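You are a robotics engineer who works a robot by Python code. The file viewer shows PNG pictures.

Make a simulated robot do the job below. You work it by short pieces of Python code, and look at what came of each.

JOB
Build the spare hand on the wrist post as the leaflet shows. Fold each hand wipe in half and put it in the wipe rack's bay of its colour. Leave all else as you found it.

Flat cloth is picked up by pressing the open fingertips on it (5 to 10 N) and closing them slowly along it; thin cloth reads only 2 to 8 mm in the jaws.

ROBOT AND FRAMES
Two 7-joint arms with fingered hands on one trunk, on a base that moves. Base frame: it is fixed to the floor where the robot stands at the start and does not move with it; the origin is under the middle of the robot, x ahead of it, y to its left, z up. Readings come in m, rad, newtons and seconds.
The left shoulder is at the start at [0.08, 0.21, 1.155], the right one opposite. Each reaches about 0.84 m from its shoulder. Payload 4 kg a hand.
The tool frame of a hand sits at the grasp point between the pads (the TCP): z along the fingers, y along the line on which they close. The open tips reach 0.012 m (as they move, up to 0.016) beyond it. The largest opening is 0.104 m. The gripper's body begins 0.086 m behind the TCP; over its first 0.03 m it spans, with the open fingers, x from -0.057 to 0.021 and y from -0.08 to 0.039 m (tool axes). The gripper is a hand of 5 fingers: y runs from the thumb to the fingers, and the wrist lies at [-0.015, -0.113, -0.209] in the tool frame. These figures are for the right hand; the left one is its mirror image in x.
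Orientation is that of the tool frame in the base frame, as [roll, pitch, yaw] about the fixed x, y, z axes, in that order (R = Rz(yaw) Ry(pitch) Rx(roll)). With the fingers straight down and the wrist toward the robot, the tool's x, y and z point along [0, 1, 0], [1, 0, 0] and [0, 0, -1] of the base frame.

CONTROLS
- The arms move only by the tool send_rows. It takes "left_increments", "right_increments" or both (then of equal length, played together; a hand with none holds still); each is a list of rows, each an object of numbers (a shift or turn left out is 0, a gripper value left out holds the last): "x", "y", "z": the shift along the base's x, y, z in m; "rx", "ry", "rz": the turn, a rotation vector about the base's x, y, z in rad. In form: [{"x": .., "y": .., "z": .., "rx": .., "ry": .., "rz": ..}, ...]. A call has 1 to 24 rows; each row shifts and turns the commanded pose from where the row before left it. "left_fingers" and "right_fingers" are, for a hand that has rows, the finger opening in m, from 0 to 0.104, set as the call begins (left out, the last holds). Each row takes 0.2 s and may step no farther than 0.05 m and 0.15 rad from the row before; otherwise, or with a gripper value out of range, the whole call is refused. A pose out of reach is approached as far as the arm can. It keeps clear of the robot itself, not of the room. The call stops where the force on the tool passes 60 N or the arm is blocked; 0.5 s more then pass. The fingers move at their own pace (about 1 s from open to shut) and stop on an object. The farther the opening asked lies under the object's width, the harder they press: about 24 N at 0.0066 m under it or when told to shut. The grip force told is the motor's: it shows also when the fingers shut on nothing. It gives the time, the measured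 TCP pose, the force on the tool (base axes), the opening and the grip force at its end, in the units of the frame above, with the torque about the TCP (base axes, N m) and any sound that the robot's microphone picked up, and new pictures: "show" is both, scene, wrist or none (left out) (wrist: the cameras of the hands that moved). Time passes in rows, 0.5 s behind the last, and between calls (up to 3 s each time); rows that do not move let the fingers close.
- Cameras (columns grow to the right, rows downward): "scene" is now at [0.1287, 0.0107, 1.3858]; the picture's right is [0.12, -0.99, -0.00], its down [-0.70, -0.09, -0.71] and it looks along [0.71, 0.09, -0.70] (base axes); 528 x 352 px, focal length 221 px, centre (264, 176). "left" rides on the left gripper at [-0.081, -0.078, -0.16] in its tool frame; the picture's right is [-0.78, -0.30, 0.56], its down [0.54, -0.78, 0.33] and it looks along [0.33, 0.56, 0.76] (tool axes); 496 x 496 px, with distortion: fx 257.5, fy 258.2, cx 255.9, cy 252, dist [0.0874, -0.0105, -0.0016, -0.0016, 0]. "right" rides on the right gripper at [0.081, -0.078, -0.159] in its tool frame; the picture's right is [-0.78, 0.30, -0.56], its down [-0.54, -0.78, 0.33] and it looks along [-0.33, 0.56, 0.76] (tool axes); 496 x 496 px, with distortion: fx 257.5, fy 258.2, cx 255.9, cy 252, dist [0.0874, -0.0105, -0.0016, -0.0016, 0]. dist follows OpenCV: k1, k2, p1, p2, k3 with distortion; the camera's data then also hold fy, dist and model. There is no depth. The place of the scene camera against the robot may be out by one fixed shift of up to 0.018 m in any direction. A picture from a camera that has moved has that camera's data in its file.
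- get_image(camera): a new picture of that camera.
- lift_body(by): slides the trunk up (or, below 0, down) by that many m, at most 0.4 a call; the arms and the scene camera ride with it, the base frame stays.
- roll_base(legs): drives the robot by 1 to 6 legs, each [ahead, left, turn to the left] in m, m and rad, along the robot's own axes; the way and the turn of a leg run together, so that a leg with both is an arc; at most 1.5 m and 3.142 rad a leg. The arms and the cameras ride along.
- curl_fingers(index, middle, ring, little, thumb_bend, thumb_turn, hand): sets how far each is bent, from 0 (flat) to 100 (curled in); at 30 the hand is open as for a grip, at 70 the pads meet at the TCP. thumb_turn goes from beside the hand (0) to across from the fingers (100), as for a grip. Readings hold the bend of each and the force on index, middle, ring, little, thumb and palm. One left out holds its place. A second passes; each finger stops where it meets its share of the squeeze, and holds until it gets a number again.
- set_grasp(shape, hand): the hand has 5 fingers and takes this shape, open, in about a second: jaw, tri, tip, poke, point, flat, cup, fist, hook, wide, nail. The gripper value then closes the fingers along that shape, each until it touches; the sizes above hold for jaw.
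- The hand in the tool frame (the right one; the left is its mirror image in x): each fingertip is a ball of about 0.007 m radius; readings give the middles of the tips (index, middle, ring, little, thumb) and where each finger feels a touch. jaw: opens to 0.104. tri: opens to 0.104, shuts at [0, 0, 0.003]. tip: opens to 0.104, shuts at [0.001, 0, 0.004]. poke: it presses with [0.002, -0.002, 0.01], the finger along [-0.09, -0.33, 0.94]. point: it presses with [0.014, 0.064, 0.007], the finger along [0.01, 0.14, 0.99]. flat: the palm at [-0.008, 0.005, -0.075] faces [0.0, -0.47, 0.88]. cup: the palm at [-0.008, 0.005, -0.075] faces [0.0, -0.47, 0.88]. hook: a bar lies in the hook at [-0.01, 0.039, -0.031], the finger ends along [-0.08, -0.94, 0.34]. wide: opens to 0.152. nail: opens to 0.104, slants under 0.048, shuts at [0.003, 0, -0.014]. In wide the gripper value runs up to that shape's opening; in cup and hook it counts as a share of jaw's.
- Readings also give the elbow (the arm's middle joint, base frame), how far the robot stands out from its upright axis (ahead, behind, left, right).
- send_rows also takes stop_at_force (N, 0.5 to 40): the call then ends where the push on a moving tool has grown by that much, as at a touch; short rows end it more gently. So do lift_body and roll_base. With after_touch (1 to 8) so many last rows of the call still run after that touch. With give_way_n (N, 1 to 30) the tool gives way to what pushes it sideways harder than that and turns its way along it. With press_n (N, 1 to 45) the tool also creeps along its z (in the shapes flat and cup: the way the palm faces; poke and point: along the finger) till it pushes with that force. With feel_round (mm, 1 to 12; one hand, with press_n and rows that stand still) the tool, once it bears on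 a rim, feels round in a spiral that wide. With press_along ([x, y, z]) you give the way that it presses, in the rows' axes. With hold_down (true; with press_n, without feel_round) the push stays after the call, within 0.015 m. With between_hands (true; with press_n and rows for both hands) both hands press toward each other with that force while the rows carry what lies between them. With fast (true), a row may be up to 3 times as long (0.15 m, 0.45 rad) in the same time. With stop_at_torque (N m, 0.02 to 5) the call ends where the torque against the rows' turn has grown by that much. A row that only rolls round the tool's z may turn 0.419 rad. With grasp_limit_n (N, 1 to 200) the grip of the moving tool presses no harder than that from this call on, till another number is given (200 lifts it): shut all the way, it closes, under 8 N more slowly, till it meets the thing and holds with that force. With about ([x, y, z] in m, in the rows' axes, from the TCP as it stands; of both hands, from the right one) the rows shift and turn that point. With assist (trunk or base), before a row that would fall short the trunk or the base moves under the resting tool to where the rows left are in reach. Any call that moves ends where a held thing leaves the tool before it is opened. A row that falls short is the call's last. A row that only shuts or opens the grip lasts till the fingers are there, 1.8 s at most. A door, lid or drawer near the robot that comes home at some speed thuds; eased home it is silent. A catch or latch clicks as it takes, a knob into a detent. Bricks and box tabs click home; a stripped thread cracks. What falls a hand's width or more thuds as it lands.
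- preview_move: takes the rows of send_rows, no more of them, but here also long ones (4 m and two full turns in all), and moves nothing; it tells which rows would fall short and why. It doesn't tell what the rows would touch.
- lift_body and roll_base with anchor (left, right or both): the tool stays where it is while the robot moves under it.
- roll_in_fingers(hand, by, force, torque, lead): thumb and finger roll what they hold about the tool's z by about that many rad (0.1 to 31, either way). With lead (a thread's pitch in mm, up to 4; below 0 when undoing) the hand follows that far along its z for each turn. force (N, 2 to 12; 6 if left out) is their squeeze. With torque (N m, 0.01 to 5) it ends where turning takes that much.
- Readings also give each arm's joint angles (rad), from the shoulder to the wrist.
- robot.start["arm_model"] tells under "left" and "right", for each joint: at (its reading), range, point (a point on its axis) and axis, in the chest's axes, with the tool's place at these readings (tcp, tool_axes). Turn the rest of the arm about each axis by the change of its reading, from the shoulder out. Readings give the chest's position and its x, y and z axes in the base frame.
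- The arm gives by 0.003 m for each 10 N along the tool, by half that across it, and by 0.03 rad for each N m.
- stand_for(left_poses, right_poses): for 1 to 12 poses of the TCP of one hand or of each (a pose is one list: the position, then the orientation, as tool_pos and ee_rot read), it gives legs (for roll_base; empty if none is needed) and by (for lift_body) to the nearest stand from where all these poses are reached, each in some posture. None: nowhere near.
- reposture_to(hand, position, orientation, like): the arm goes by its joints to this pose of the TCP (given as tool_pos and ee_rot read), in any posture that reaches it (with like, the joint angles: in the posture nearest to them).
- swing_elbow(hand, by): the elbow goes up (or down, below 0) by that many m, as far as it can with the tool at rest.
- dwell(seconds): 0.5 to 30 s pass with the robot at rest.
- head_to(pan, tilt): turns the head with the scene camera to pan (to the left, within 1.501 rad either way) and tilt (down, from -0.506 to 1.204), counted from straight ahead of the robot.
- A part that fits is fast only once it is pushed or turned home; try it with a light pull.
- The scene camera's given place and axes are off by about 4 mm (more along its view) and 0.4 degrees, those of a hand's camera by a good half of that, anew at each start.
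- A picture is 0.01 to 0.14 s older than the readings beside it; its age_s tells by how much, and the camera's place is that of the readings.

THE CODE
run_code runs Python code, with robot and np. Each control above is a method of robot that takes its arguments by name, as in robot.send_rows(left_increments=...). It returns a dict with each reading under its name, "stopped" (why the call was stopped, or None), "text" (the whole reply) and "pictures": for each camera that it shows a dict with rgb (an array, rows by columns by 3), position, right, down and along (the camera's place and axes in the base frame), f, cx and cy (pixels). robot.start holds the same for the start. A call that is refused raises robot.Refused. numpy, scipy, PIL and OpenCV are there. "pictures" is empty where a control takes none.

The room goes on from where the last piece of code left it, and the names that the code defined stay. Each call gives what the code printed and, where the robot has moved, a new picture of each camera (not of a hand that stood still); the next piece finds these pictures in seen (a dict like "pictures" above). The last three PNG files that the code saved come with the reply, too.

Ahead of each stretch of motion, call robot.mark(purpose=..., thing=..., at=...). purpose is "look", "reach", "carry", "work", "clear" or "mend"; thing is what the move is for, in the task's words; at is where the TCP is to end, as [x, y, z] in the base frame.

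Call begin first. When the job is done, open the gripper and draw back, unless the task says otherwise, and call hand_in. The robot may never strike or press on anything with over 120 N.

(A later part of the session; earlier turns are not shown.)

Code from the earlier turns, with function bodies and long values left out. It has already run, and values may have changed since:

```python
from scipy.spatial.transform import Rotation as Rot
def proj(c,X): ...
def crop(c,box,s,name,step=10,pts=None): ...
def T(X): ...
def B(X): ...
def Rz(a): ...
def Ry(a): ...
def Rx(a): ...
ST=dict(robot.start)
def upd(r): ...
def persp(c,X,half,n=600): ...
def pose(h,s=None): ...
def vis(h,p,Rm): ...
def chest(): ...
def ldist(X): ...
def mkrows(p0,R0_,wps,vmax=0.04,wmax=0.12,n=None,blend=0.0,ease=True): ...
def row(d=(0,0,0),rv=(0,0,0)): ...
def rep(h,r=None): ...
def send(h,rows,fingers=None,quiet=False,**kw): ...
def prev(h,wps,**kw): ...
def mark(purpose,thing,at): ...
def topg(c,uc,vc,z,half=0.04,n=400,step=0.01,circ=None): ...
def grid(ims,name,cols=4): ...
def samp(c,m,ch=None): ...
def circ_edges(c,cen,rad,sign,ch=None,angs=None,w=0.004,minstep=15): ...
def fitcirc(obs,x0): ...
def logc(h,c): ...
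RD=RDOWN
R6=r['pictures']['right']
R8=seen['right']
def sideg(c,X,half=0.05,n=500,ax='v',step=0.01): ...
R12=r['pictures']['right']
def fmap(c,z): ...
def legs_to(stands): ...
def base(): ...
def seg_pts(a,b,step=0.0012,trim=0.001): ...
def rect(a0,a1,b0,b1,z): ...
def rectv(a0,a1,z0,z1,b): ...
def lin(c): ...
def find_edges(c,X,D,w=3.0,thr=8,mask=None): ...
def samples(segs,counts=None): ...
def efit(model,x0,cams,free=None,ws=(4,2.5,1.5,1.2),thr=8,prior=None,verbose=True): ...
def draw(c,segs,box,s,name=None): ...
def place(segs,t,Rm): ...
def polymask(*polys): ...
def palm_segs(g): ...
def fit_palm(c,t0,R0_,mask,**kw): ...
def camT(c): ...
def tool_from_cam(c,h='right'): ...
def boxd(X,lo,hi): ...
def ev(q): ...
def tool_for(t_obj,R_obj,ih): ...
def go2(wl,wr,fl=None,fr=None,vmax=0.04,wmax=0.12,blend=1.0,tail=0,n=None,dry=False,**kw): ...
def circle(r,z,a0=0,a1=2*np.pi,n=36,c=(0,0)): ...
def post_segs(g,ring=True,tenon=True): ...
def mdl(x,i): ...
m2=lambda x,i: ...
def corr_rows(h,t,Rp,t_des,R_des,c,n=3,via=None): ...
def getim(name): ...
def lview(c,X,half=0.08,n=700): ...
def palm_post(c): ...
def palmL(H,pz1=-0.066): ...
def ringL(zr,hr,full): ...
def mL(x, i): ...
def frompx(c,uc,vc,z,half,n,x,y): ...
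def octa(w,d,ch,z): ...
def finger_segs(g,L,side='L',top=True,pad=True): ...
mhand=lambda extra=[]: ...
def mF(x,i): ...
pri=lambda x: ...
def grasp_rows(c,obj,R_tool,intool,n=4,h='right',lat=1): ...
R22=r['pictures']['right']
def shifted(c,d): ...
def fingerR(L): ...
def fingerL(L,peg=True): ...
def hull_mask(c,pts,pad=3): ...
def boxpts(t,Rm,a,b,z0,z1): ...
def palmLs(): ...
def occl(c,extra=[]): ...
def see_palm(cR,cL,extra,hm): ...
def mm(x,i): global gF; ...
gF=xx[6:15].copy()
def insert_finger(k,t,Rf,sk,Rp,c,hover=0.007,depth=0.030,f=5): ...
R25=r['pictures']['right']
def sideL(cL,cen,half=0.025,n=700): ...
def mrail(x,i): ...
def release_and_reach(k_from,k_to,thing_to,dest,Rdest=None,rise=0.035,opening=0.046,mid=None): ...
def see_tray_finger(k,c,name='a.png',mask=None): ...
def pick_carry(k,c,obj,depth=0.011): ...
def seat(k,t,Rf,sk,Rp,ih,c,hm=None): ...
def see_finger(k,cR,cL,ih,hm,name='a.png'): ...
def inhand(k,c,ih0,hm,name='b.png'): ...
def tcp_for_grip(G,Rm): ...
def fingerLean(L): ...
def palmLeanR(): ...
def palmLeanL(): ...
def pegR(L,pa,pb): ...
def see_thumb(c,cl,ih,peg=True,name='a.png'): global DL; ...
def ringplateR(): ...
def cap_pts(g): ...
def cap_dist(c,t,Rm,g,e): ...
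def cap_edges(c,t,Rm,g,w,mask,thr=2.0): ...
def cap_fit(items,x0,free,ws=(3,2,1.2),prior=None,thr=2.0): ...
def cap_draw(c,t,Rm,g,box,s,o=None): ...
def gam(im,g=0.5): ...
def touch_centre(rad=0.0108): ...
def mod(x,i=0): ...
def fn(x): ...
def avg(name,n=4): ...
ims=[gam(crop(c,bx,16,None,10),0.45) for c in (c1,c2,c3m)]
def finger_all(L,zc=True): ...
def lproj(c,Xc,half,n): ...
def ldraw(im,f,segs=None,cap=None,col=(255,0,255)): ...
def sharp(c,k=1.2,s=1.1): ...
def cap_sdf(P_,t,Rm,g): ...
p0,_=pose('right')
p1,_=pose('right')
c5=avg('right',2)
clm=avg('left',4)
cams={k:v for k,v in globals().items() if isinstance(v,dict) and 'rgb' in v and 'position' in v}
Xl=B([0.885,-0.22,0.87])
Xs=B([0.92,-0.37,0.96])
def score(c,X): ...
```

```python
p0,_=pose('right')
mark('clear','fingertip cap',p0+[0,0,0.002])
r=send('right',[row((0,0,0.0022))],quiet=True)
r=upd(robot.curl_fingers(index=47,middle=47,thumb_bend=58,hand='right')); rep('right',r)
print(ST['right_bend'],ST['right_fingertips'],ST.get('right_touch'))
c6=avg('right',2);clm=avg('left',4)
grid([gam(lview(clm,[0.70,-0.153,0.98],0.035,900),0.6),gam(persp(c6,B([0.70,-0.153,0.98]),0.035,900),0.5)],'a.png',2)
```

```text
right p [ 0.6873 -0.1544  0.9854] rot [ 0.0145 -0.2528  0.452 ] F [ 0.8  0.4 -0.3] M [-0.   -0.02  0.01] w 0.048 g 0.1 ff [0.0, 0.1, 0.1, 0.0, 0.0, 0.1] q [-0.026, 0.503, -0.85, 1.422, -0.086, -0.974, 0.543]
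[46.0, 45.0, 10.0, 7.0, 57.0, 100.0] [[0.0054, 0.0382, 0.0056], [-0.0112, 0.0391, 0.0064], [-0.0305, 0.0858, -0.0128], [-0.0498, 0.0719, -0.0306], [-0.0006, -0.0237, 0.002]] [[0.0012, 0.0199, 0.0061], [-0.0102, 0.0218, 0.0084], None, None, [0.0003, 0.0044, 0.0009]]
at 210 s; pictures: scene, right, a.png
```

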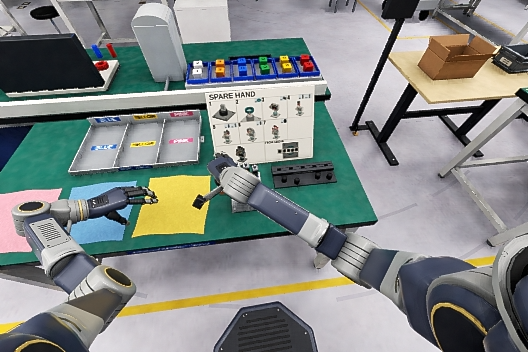

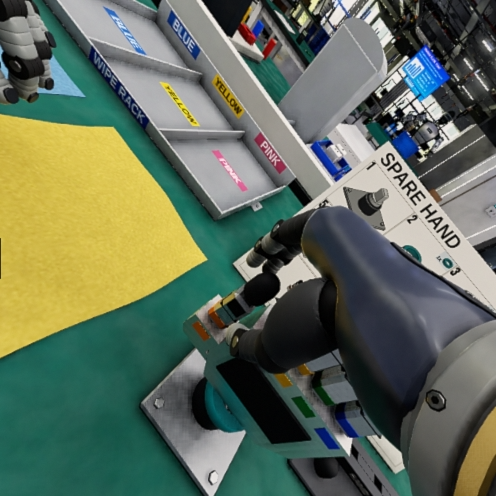

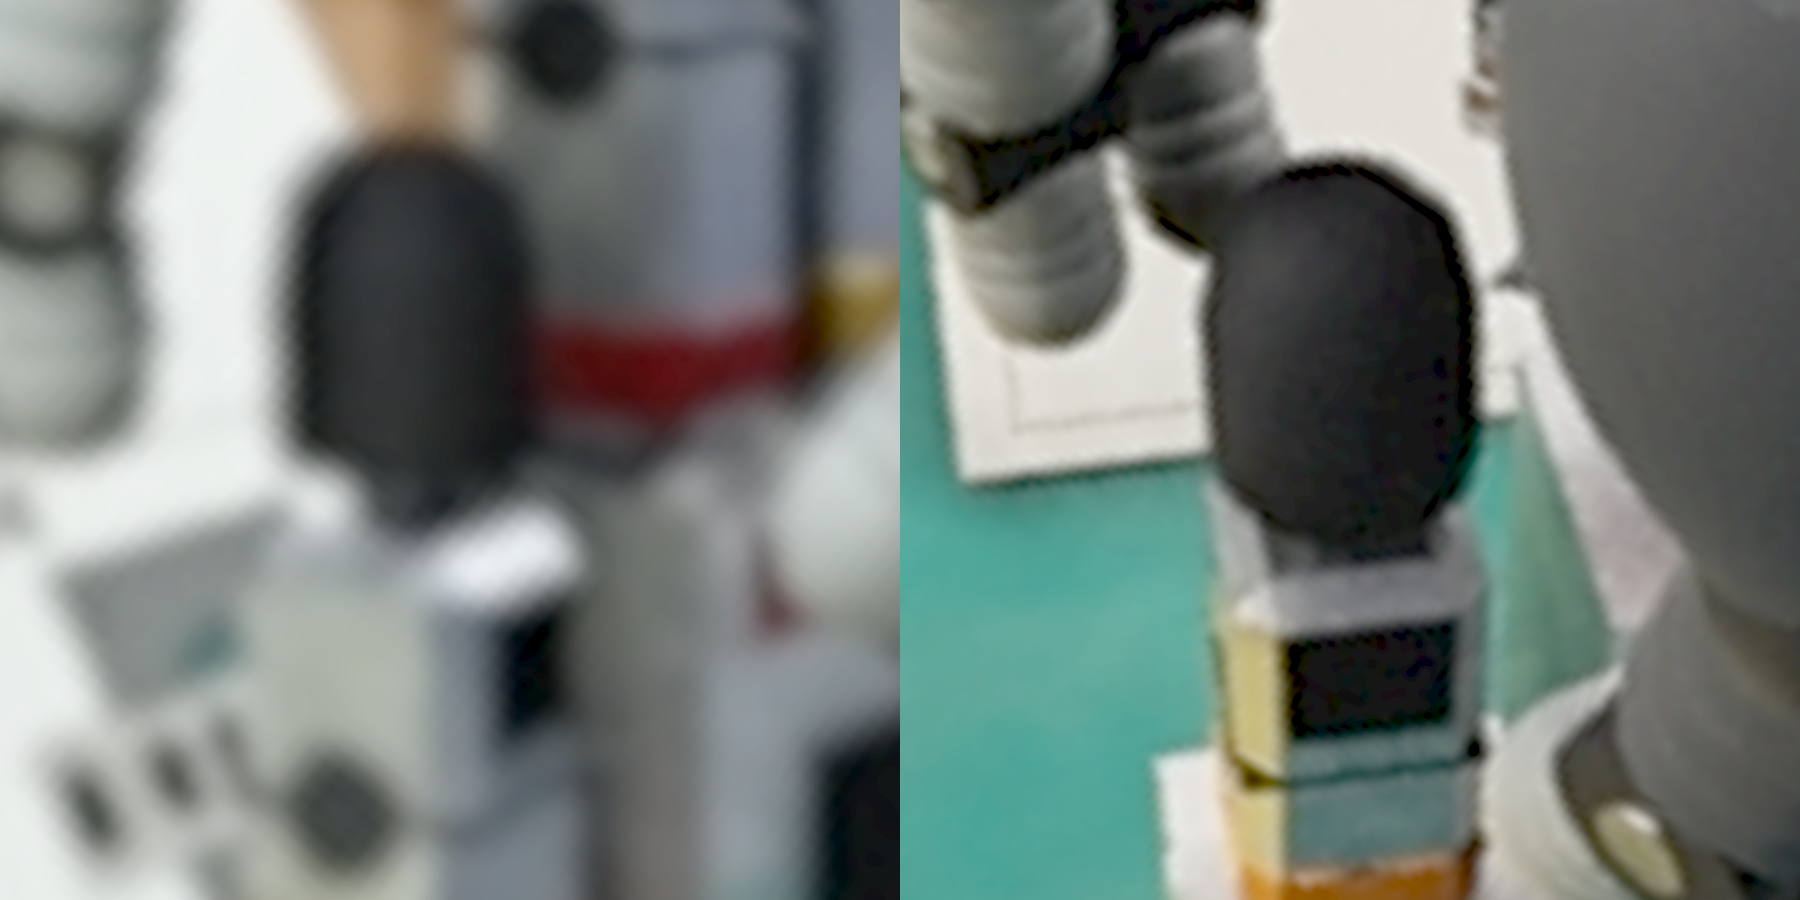

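```python
p,Rm=tool_from_cam(c6);print(p)
xc=cap_fit([(c6,None,fn)],[0.699,-0.1535,0.980,0,0],[0,1,2]);print(xc)
xc2=cap_fit([(c6,None,fn)],xc,[0,1,2,3,4]);print(xc2)
def modT(x,i=0):
    w,d,ch,ct,hb,eb,rp,hp,rp2=gF
    O=octa(w,d,ch,-ct);Bt=octa(w,d,ch,-0.037+hb)
    return place([(O[6],O[7]),(O[7],O[0]),(O[0],O[1]),(O[6],Bt[6]),(O[7],Bt[7]),(O[0],Bt[0])],x[:3],Rz(x[3]))
print(octa(*gF[:3],0))
m=proj(c6,B([0.699,-0.1535,0.975])).ravel().astype(int);bx=(m[0]-50,m[1]-45,m[0]+50,m[1]+45)
for z in (0.974,0.976,0.978):
    o=draw(c6,place(finger_all(0.037),np.array([xc[0],xc[1],z]),Rz(0.02)),bx,6)
    o=cap_draw(c6,*fn(xc),bx,6,o);ims=[o] if z==0.974 else ims+[o]
grid(ims,'a.png',3)
print(Rm.T@(xc[:3]-p))
```

```text
[ 0.6879 -0.1531  0.9851]
n 77 med 0.17
[ 0.7003 -0.1524  0.9798  0.      0.    ]
n 76 med 0.1
[ 0.7003 -0.1527  0.98   -0.0354 -0.0166]
[(np.float64(-0.007452657613164083), np.float64(-0.01065547066707355), 0), (np.float64(0.007452657613164083), np.float64(-0.01065547066707355), 0), (np.float64(0.010386092203564089), np.float64(-0.007722036076673544), 0), (np.float64(0.010386092203564089), np.float64(0.007722036076673544), 0), (np.float64(0.007452657613164083), np.float64(0.01065547066707355), 0), (np.float64(-0.007452657613164083), np.float64(0.01065547066707355), 0), (np.float64(-0.010386092203564089), np.float64(0.007722036076673544), 0), (np.float64(-0.010386092203564089), np.float64(-0.007722036076673544), 0)]
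[-0.0046  0.0098  0.0082]
at 210 s; pictures: a.png
```

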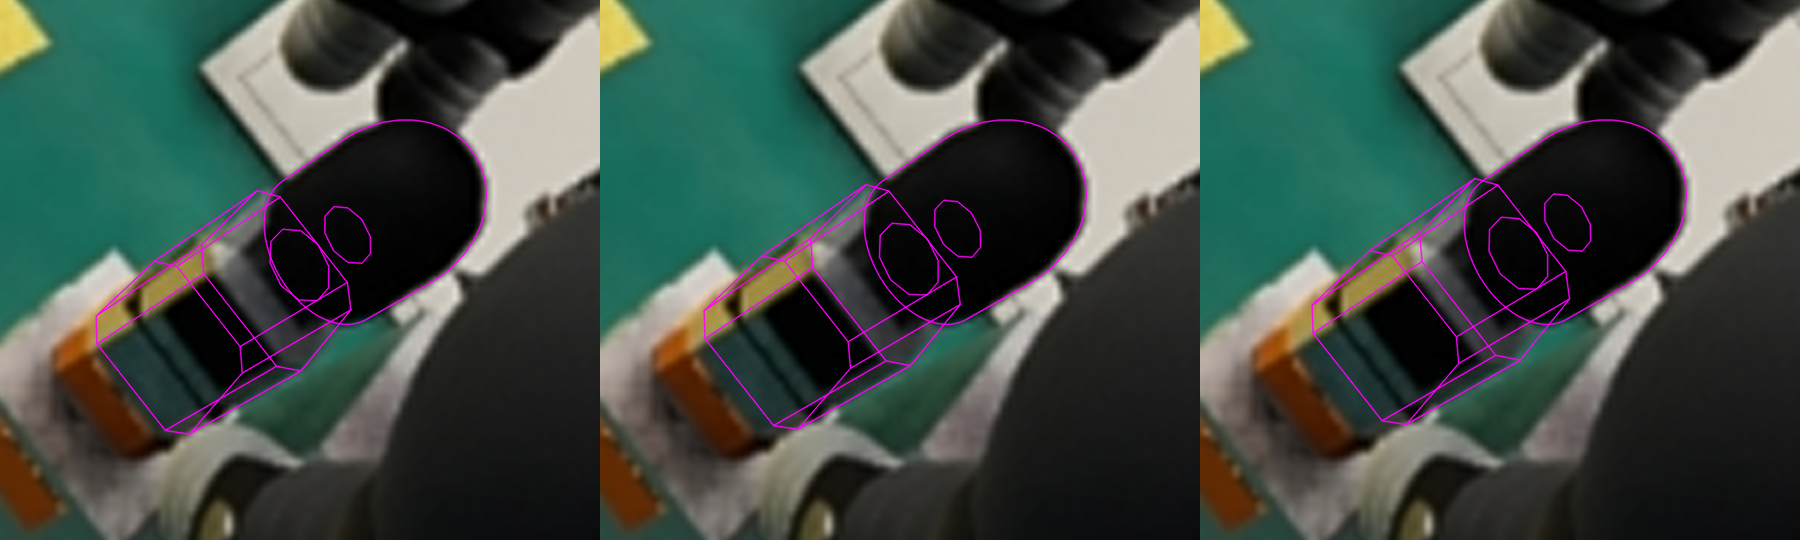

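```python
Rd=Rz(0.45)@RD@Rx(0.0); Rd=Rot.from_rotvec(np.array([0.43,-0.9,0])*0.1).as_matrix()@Rd
pd=xc[:3]-Rd@np.array([-0.0025,0.0,0.018])
print(pd,Rd)
mark('reach','fingertip cap',pd)
r=send('right',mkrows(p,Rm,[(pd,Rd)],n=3),grasp_limit_n=200)
r=upd(robot.curl_fingers(index=90,middle=90,thumb_bend=90,hand='right')); rep('right',r)
print(ST['right_bend'],ST['right_fingertips'])
c7=avg('right',1);clm=avg('left',4)
grid([gam(lview(clm,[0.70,-0.153,0.98],0.035,900),0.6),gam(persp(c7,B([0.70,-0.153,0.98]),0.035,900),0.5)],'a.png',2)
```

```text
[ 0.6976 -0.1509  0.9977] [[-0.4349  0.896   0.0899]
 [ 0.9005  0.4328  0.0429]
 [-0.0004  0.0996 -0.995 ]]
right p [ 0.6969 -0.1501  0.9988] rot [ 0.0247 -0.0953  0.4457] F [ 0.1 -0.3 -0.9] M [-0.03 -0.01 -0.04] w 0.0479 g 0.1 ff [0.1, 0.0, 0.1, 0.0, 0.0, 0.0] q [-0.079, 0.654, -0.794, 1.332, 0.133, -1.127, 0.49]
  >> right joints allow a turn about the tool's z of: [1.92, -1.92]
right p [ 0.6964 -0.151   0.9961] rot [ 0.0247 -0.0953  0.4457] F [-1.9 -2.4  0.1] M [-0.06  0.03  0.  ] w 0.0068 g 18.0 ff [7.6, 10.4, 0.0, 0.0, 18.4, 0.0] q [-0.079, 0.653, -0.794, 1.332, 0.131, -1.127, 0.49]
  >> right_touch: [[0.0055, 0.0184, 0.0031], [-0.0089, 0.0229, 0.002], -, -, [0.0018, 0.0029, 0.004]]
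[59.0, 56.0, 10.0, 9.0, 83.0, 99.0] [[0.01, 0.0219, 0.0027], [-0.0119, 0.0264, 0.0033], [-0.0305, 0.0858, -0.0128], [-0.0493, 0.0708, -0.0308], [0.0051, 0.0016, -0.0025]]
at 212 s; pictures: scene, right, a.png
```

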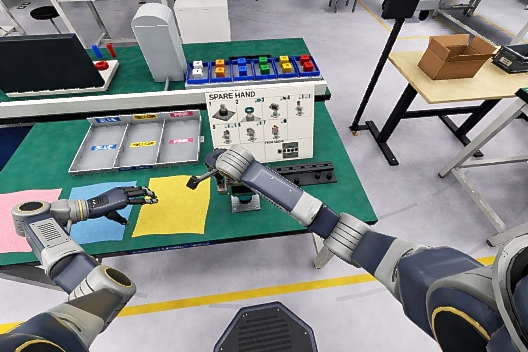

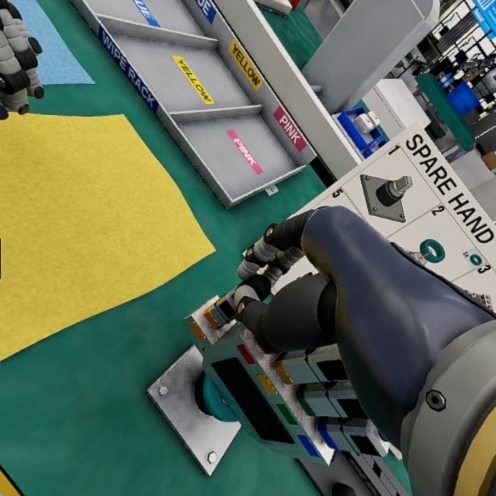

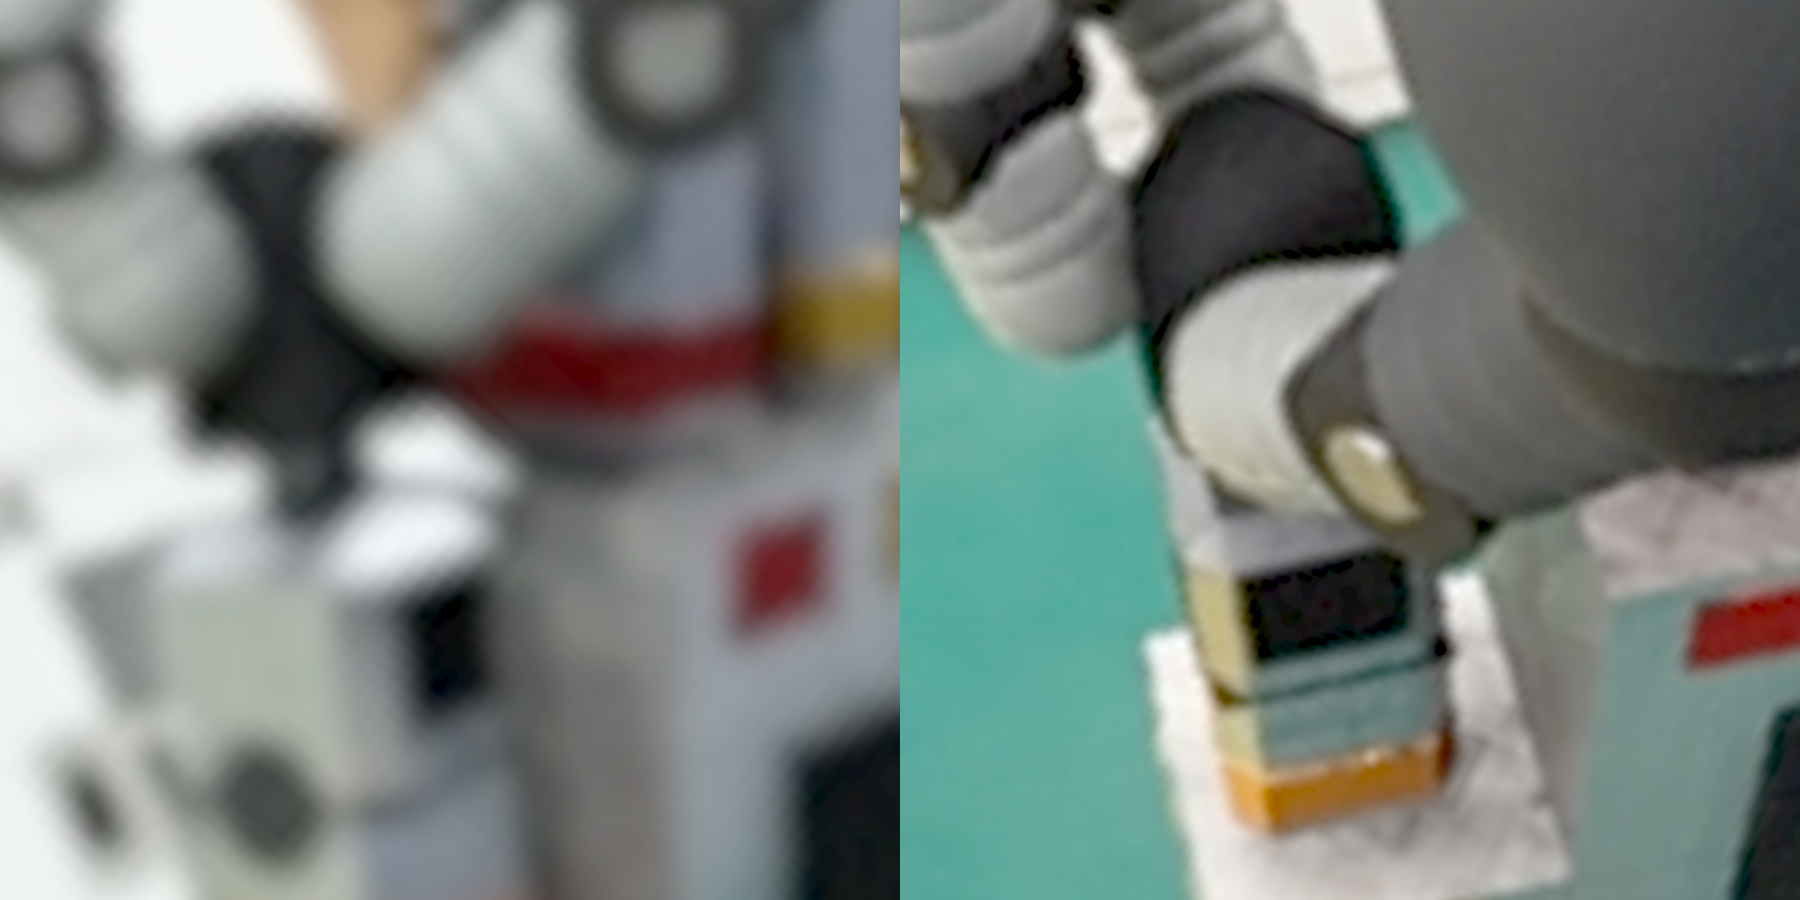

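```python
p,Rm=tool_from_cam(c7);print(p)
cc=touch_centre();print(cc,p+Rm@np.array([cc[0],cc[1],0.004]))
mk7=polymask([(230,335),(232,296),(236,288),(246,285),(256,291),(262,300),(275,296),(300,290),(300,335)])
x7=cap_fit([(c7,mk7,fn)],[0.707,-0.150,0.980,-0.05,0.1],[0,1,3,4],ws=(5,4,3,2,1.2));print(x7)
bx=(195,255,295,345)
o=cap_draw(c7,*fn(x7),bx,9,gam(crop(c7,bx,9,None,10),0.6))
o2=draw(c7,place(finger_all(0.037),np.array([0.7003,-0.1524,0.978]),Rz(0.02)),bx,9)
grid([o,o2],'a.png',2)
print(Rm.T@(x7[:3]-p))
```

```text
[ 0.6965 -0.1516  0.9977]
[-0.0037  0.0128] [ 0.7099 -0.1493  0.9949]
n 47 med 0.19
[ 0.7129 -0.1518  0.98   -0.18   -0.0539]
[-0.0073  0.013   0.019 ]
at 212 s; pictures: a.png
```

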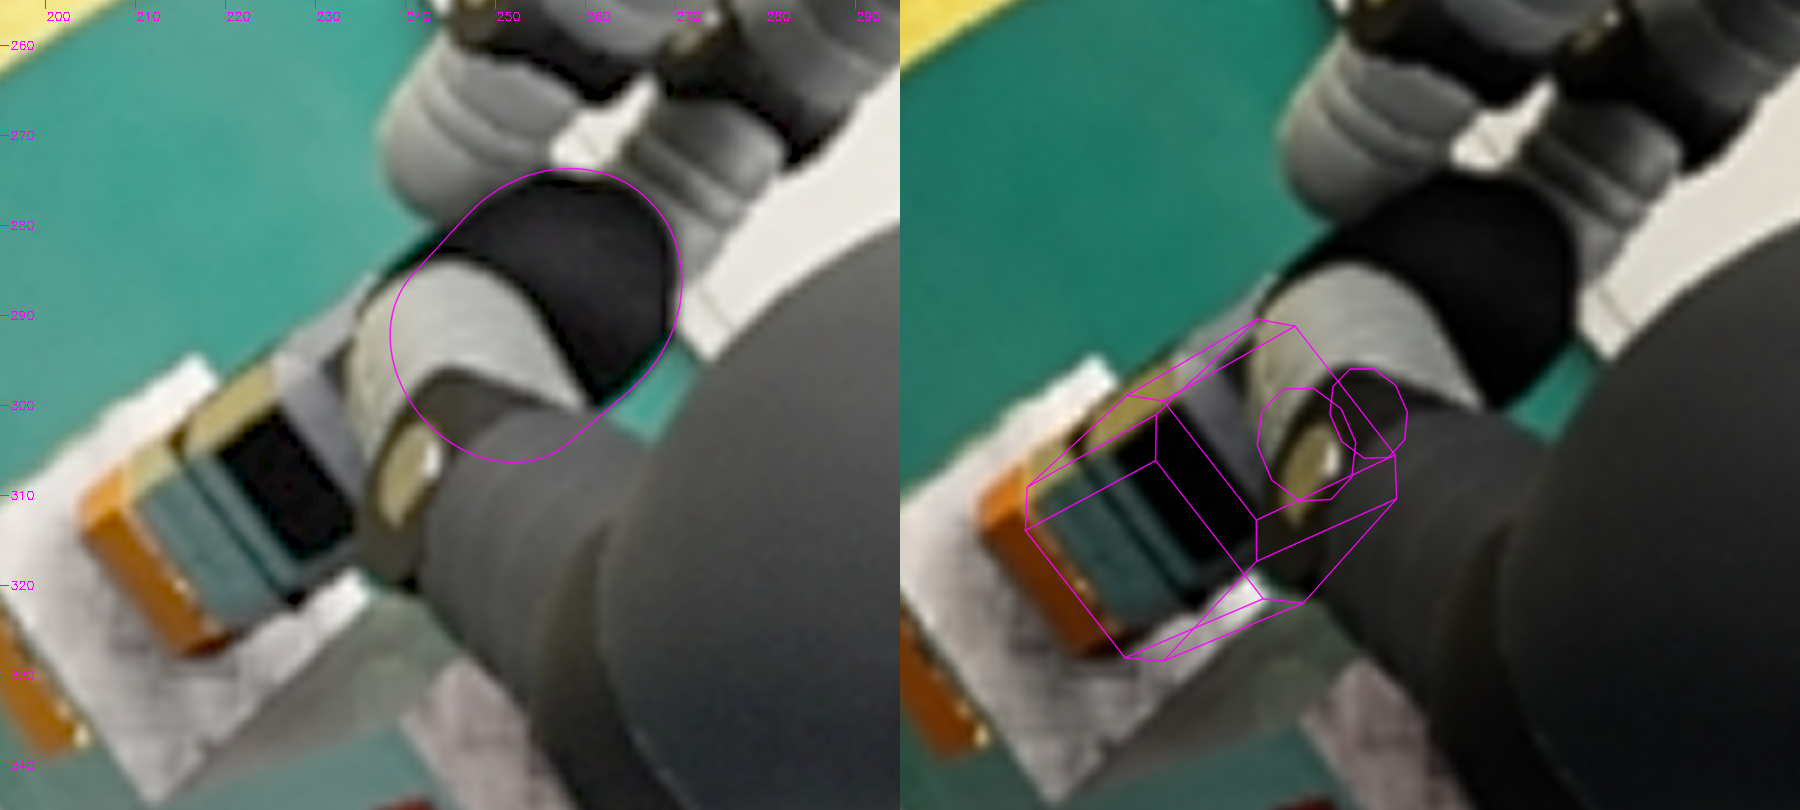

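```python
cm=np.array([0.710,-0.1493,0.994]);dR=Rot.from_rotvec(0.16*np.array([0.5,-0.86,0])).as_matrix()
pd=np.array([0.7003,-0.1526,0.9925])+dR@(p-cm)
mark('mend','fingertip cap',pd)
r=send('right',mkrows(p,Rm,[(pd,dR@Rm)],n=4)+[row()])
print(ST['right_bend'],ST['right_fingertips'])
c8=avg('right',1);clm=avg('left',4)
grid([gam(lview(clm,[0.70,-0.153,0.97],0.045,900),0.6),gam(persp(c8,B([0.70,-0.153,0.97]),0.045,900),0.5)],'a.png',2)
```

```text
right p [ 0.6868 -0.1539  0.997 ] rot [ 0.0725 -0.2457  0.4437] F [-0.  -0.8 -0.1] M [ 0.01 -0.    0.01] w 0.0065 g 22.8 ff [8.7, 11.9, 0.1, 0.0, 23.7, 0.0] q [-0.009, 0.492, -0.826, 1.456, -0.035, -0.972, 0.525]
  >> right_touch: [[0.0061, 0.0199, 0.0029], [-0.008, 0.0241, 0.0027], -, -, [0.0036, 0.0037, 0.0022]]
  >> right joints allow a turn about the tool's z of: [2.443, -2.618]
[58.0, 55.0, 10.0, 9.0, 81.0, 99.0] [[0.0105, 0.0231, 0.0028], [-0.0113, 0.0271, 0.0031], [-0.0305, 0.0858, -0.0128], [-0.0493, 0.0708, -0.0308], [0.0073, 0.0036, -0.004]]
at 213 s; pictures: scene, right, a.png
```

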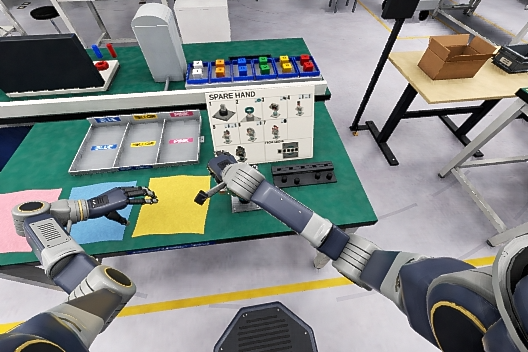

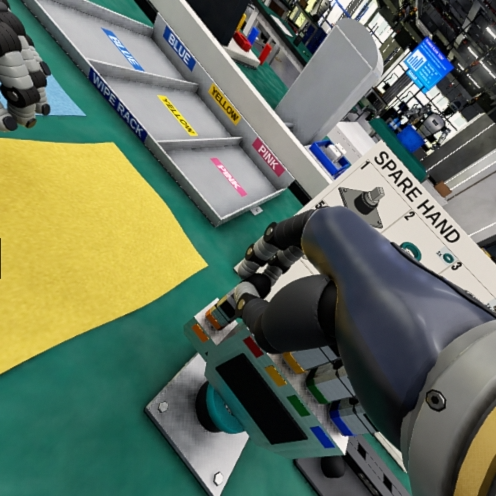

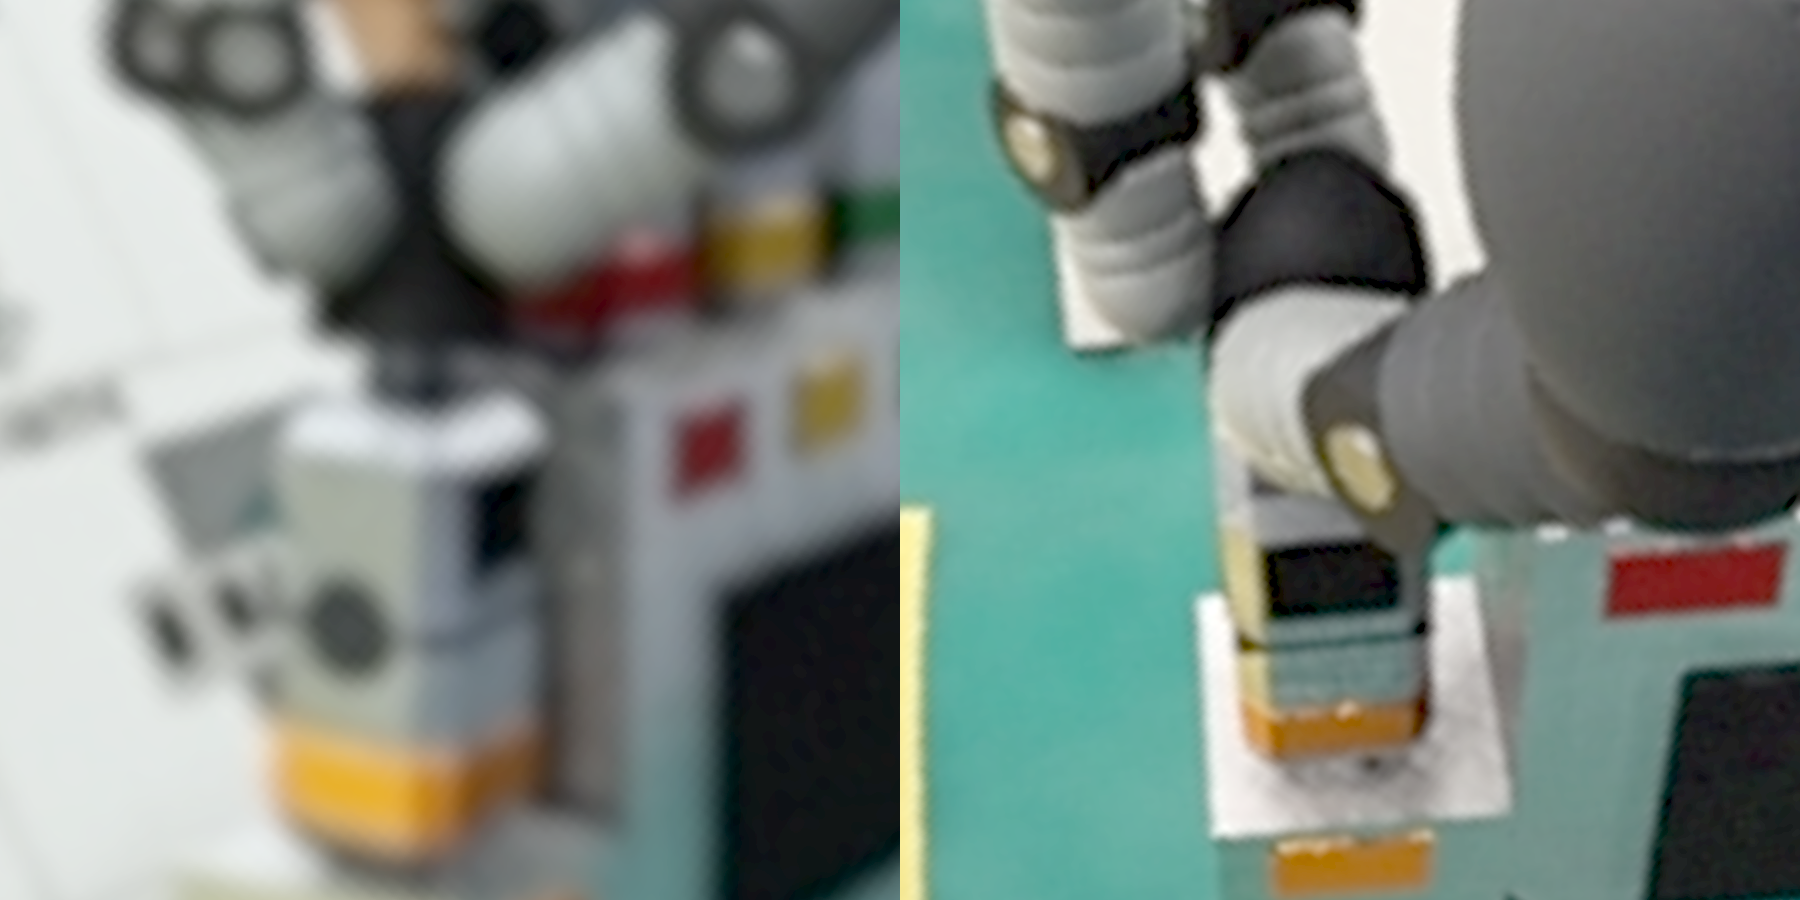

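```python
p0,_=pose('right')
mark('work','fingertip cap',p0-[0,0,0.008])
r=send('right',[row()]*6,press_n=20,press_along=[0,0,-1])
p1,_=pose('right');print('went',p1-p0)
print(ST['right_bend'],ST['right_fingertips'])
c9=avg('right',1);clm=avg('left',4)
grid([gam(lview(clm,[0.70,-0.153,0.97],0.045,900),0.6),gam(persp(c9,B([0.70,-0.153,0.97]),0.045,900),0.5)],'a.png',2)
```

```text
right p [ 0.6872 -0.1535  0.9828] rot [ 0.0754 -0.2689  0.4485] F [-4.   0.3 13.8] M [ 0.   -0.22  0.05] w 0.006 g 24.9 ff [9.7, 14.3, 0.0, 0.0, 26.4, 0.0] q [-0.007, 0.466, -0.827, 1.421, -0.065, -0.899, 0.529]
  >> right_touch: [[0.0065, 0.0219, 0.0032], [-0.0089, 0.0261, 0.0023], -, -, [0.0026, 0.0066, 0.0017]]
  >> right joints allow a turn about the tool's z of: [2.269, -2.443]
  >> heard: snap
went [ 0.0005  0.0004 -0.0142]
[58.0, 53.0, 10.0, 9.0, 82.0, 99.0] [[0.0114, 0.0225, 0.0032], [-0.011, 0.0288, 0.0031], [-0.0305, 0.0858, -0.0128], [-0.0493, 0.0708, -0.0308], [0.0072, 0.0043, -0.0058]]
at 215 s; pictures: scene, right, a.png
```

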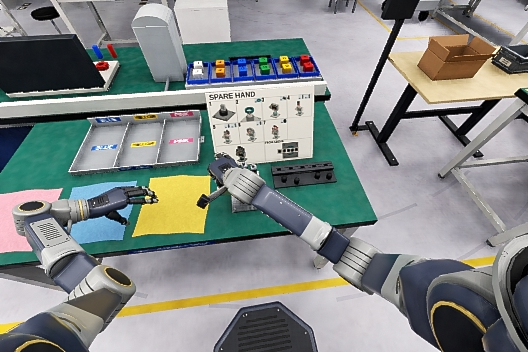

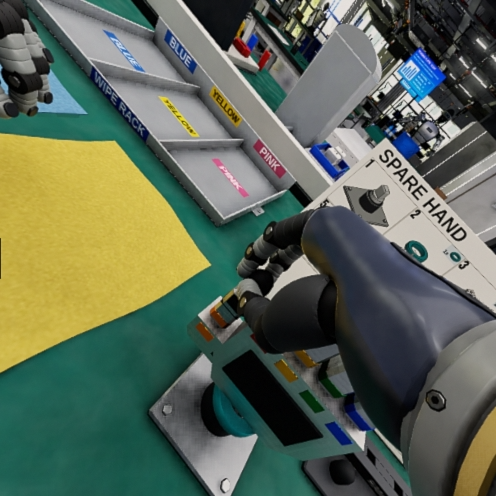

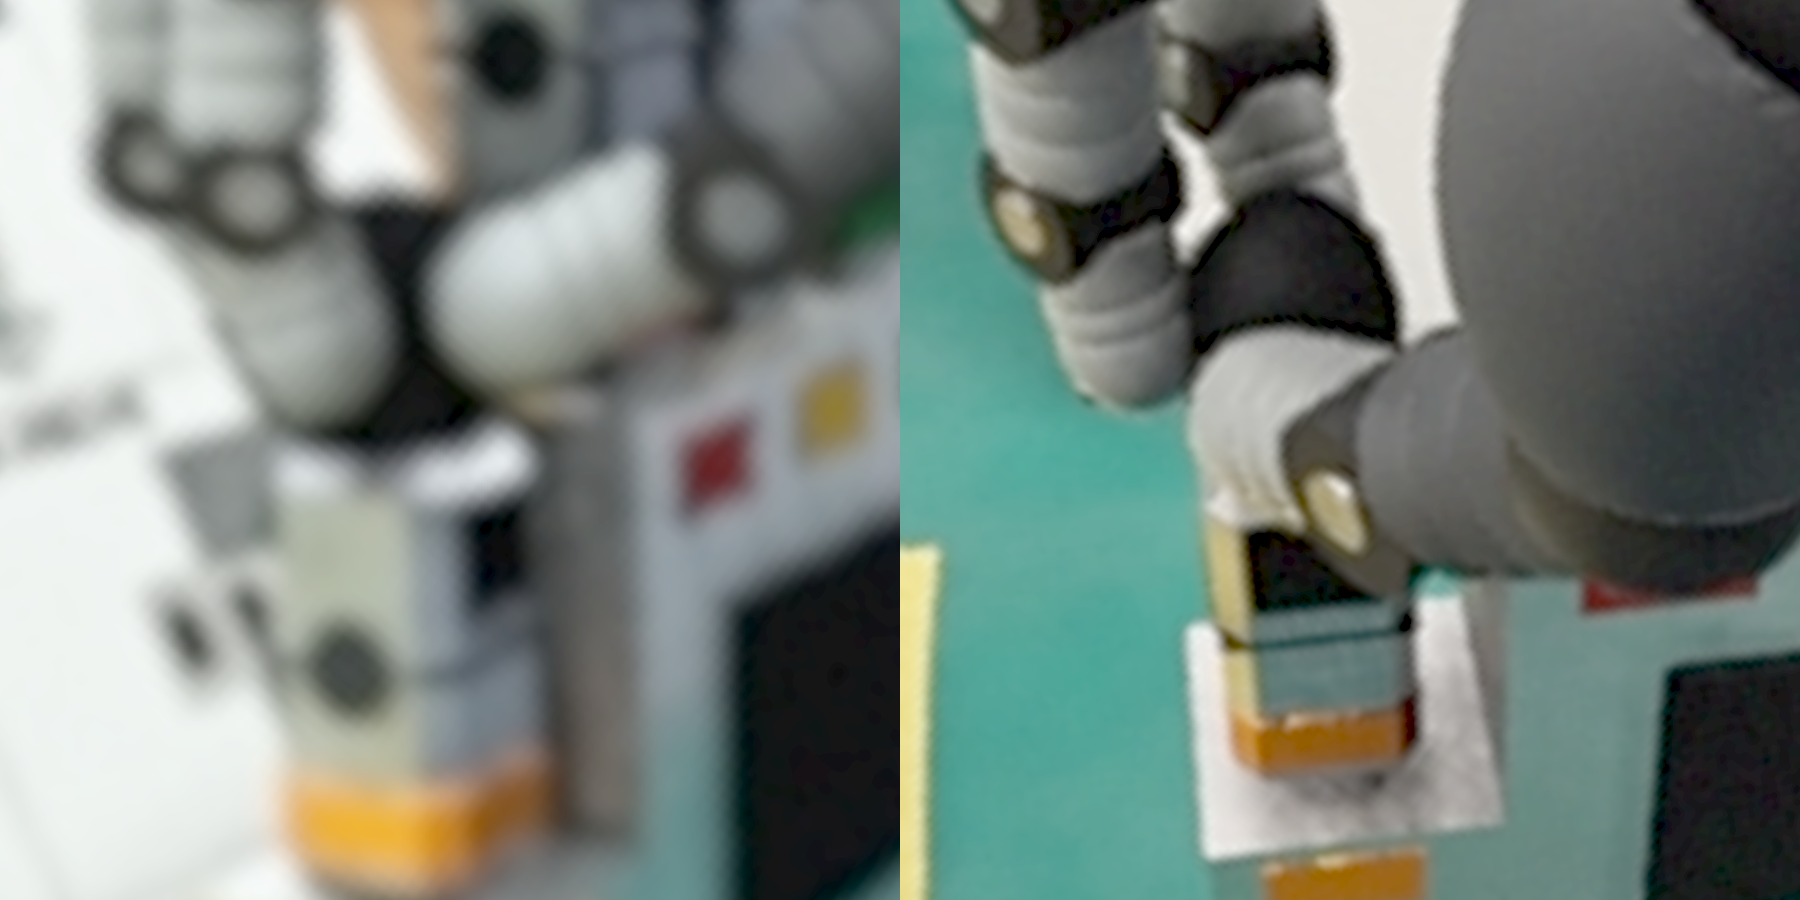

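```python
clm=avg('left',8);c9=avg('right',4)
grid([gam(lview(clm,[0.70,-0.153,0.935],0.035,800),0.7),gam(persp(c9,B([0.70,-0.153,0.935]),0.035,800),0.8),
      gam(lview(clm,[0.70,-0.21,0.98],0.04,800),0.7),gam(persp(c9,B([0.70,-0.24,0.98]),0.05,800),0.8)],'a.png',2)
```

```text
at 215 s; pictures: a.png
```

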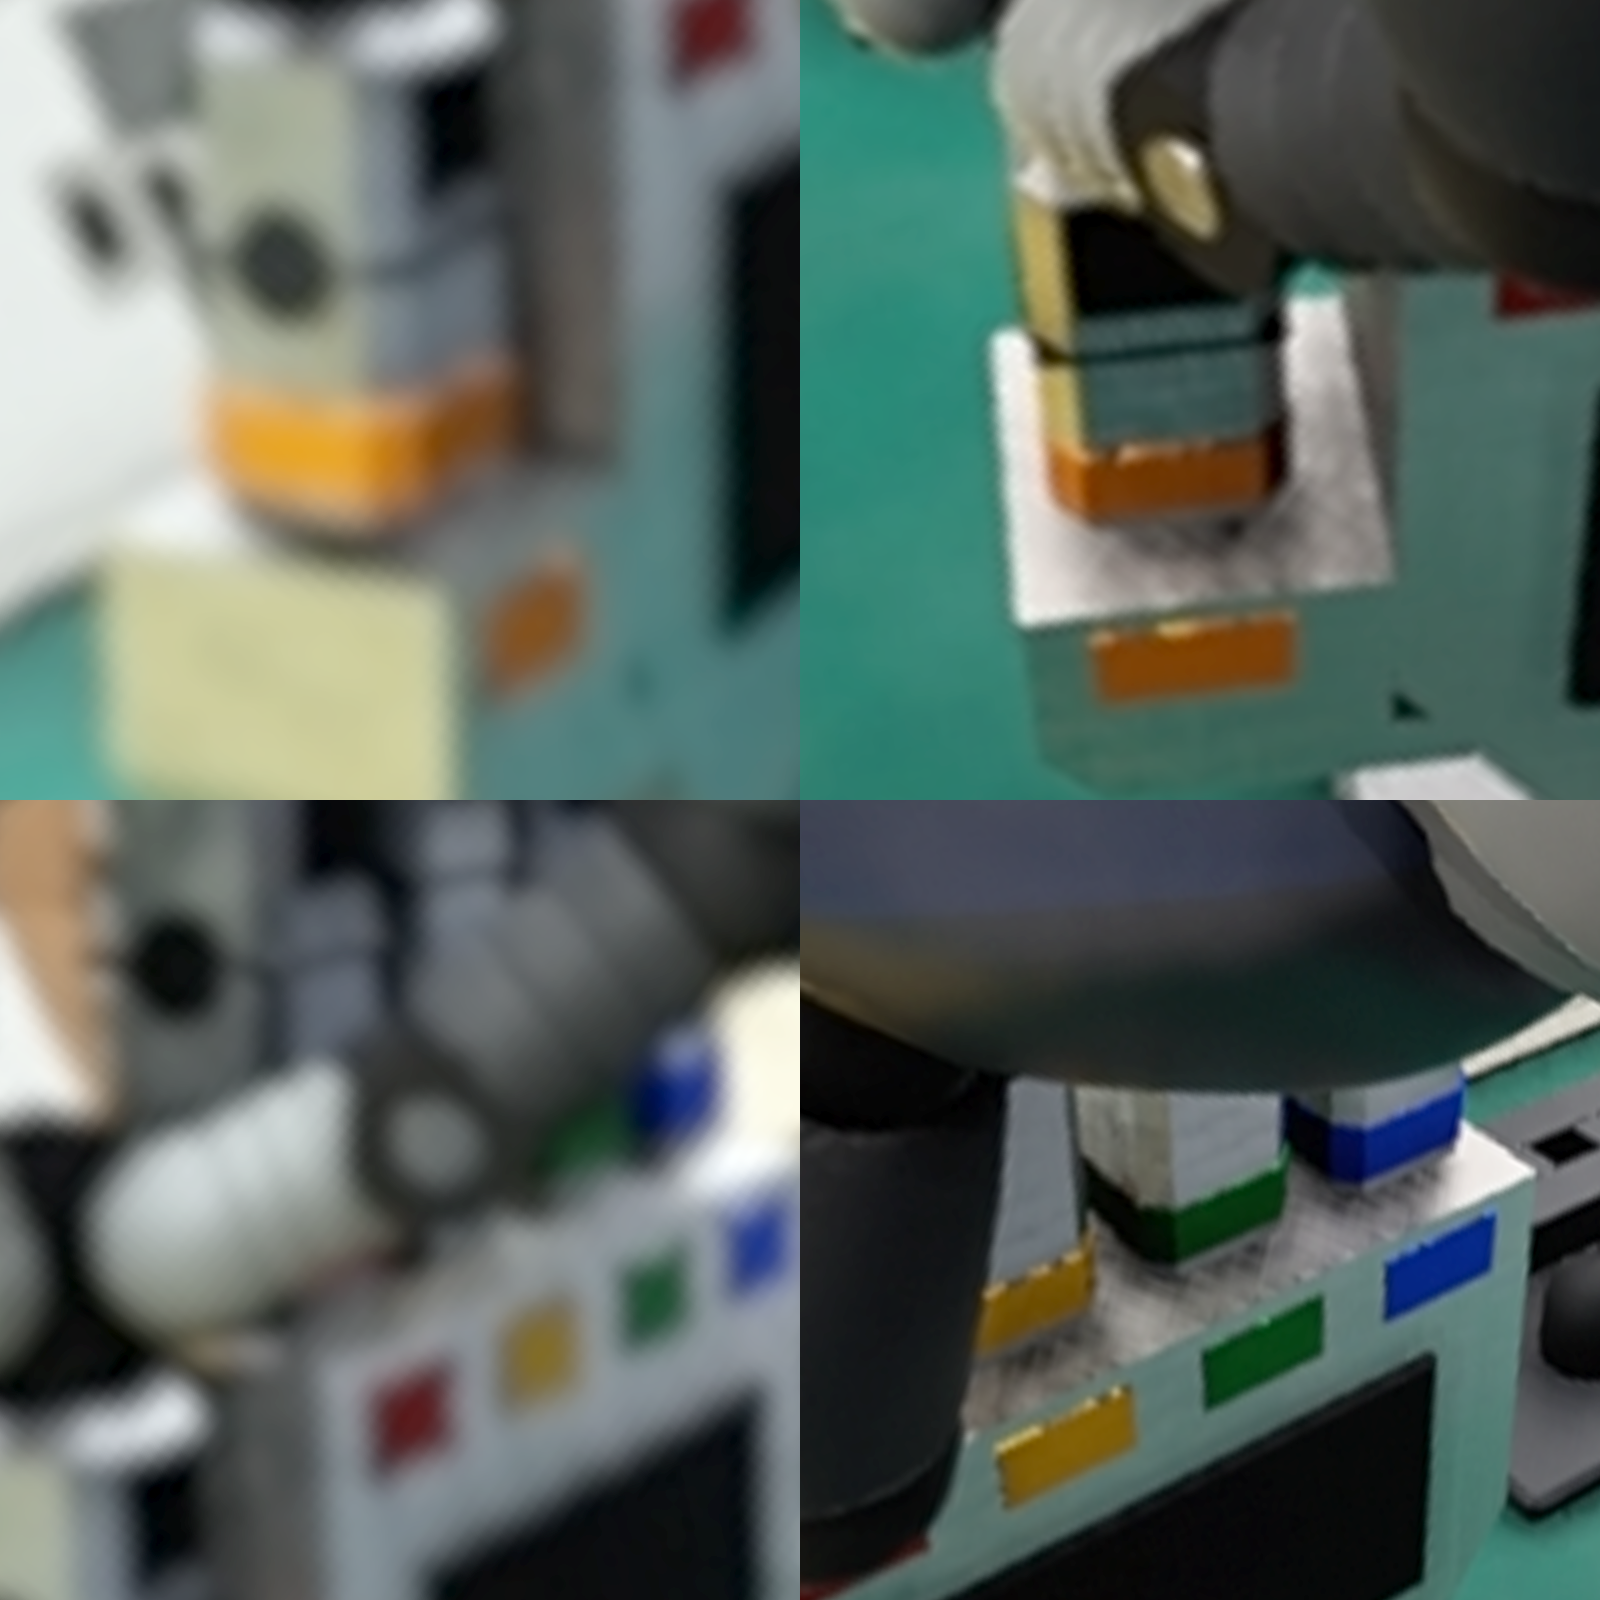

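```python
cams={k:v for k,v in globals().items() if isinstance(v,dict) and 'rgb' in v and 'position' in v}
print([ (k,np.round(T(v['position']),2).tolist()) for k,v in cams.items()])
Xr=B([0.81,-0.48,0.86])
best=sorted(cams,key=lambda k:-score(cams[k],Xr))[:20];print([(k,round(score(cams[k],Xr))) for k in best])
grid([persp(cams[k],Xr,0.12,450) for k in best],'a.png',4)
```

```text
[('S0', [0.13, -0.01, 1.39]), ('R0', [0.34, -0.26, 1.19]), ('L0', [0.5, -0.04, 1.24]), ('S1', [0.3, -0.24, 1.39]), ('R1', [0.54, -0.45, 1.19]), ('L1', [0.67, -0.2, 1.23]), ('S2', [0.26, -0.34, 1.41]), ('S3', [0.25, -0.15, 1.41]), ('c', [0.62, -0.01, 1.07]), ('S4', [0.29, -0.26, 1.57]), ('R4', [0.54, -0.45, 1.39]), ('L4', [0.67, -0.2, 1.43]), ('R5', [0.53, -0.54, 1.08]), ('S5', [0.29, -0.26, 1.57]), ('R6', [0.53, -0.55, 1.01]), ('R7', [0.53, -0.55, 1.0]), ('R8', [0.54, -0.55, 1.0]), ('R9', [0.62, -0.15, 1.1]), ('R10', [0.62, -0.15, 1.06]), ('R11', [0.63, -0.15, 1.05]), ('R12', [0.63, -0.15, 1.04]), ('S6', [0.29, -0.26, 1.57]), ('R13', [0.61, -0.38, 1.22]), ('S7', [0.95, -0.96, 1.57]), ('R14', [1.07, -0.64, 1.22]), ('L5', [0.9, -0.58, 1.44]), ('R15', [1.11, -0.59, 1.11]), ('R16', [1.11, -0.59, 1.06]), ('R17', [1.09, -0.64, 1.23]), ('S8', [0.27, -0.26, 1.57]), ('R18', [0.6, -0.39, 1.23]), ('L6', [0.65, -0.19, 1.44]), ('R19', [0.62, -0.15, 1.16]), ('L7', [0.51, 0.12, 1.07]), ('S9', [0.27, -0.26, 1.57]), ('L8', [0.51, 0.12, 1.07]), ('R20', [0.62, -0.16, 1.12]), ('L9', [0.51, 0.11, 1.07]), ('L10', [0.51, 0.12, 1.07]), ('L11', [0.51, 0.11, 1.07]), ('L12', [0.51, 0.12, 1.07]), ('L13', [0.51, 0.11, 1.07]), ('R21', [0.73, -0.35, 1.11]), ('R22', [0.73, -0.35, 1.07]), ('R23', [0.63, -0.1, 1.22]), ('L14', [0.51, 0.12, 1.07]), ('cL2', [0.51, 0.12, 1.06]), ('R24', [0.62, -0.1, 1.18]), ('L15', [0.51, 0.12, 1.07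]), ('R25', [0.62, -0.11, 1.18]), ('L16', [0.51, 0.12, 1.07]), ('c1', [0.66, -0.39, 1.05]), ('c2', [0.58, -0.11, 1.18]), ('cl', [0.5, 0.19, 1.05]), ('cg', [0.73, -0.38, 1.0]), ('cT', [0.62, -0.01, 1.09]), ('clT', [0.5, 0.19, 1.05]), ('c_', [0.73, -0.38, 1.0]), ('cr', [0.67, -0.39, 1.05]), ('cs', [0.27, -0.26, 1.57]), ('c3', [0.58, -0.12, 1.16]), ('clm', [0.5, 0.19, 1.05]), ('c3m', [0.58, -0.12, 1.16]), ('c4', [0.55, -0.13, 1.13]), ('c5', [0.55, -0.13, 1.12]), ('c6', [0.55, -0.13, 1.12]), ('c7', [0.58, -0.12, 1.15]), ('c8', [0.55, -0.13, 1.13]), ('c9', [0.55, -0.13, 1.12])]
[('cg', 1382), ('c_', 1382), ('cr', 1037), ('c1', 1006), ('R22', 1006), ('R21', 879), ('R6', 796), ('R5', 712), ('R12', 610), ('R13', 609), ('R1', 608), ('R11', 604), ('R10', 600), ('R18', 592), ('R9', 571), ('R20', 571), ('R19', 536), ('c7', 498), ('c3', 492), ('c3m', 492)]
at 215 s; pictures: none, as the robot has not moved
```

```python
ims=[persp(R22,B([0.81,-0.385,0.862]),0.03,600),persp(R22,B([0.81,-0.435,0.862]),0.03,600),persp(R6,B([0.81,-0.48,0.862]),0.05,600),
     persp(R8,B([0.81,-0.53,0.862]),0.05,600),persp(R12,B([0.81,-0.40,0.862]),0.05,600),persp(R25,B([0.70,-0.19,0.98]),0.04,600)]
grid([gam(i,0.7) for i in ims],'a.png',3)
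```

```text
at 215 s; pictures: a.png
```

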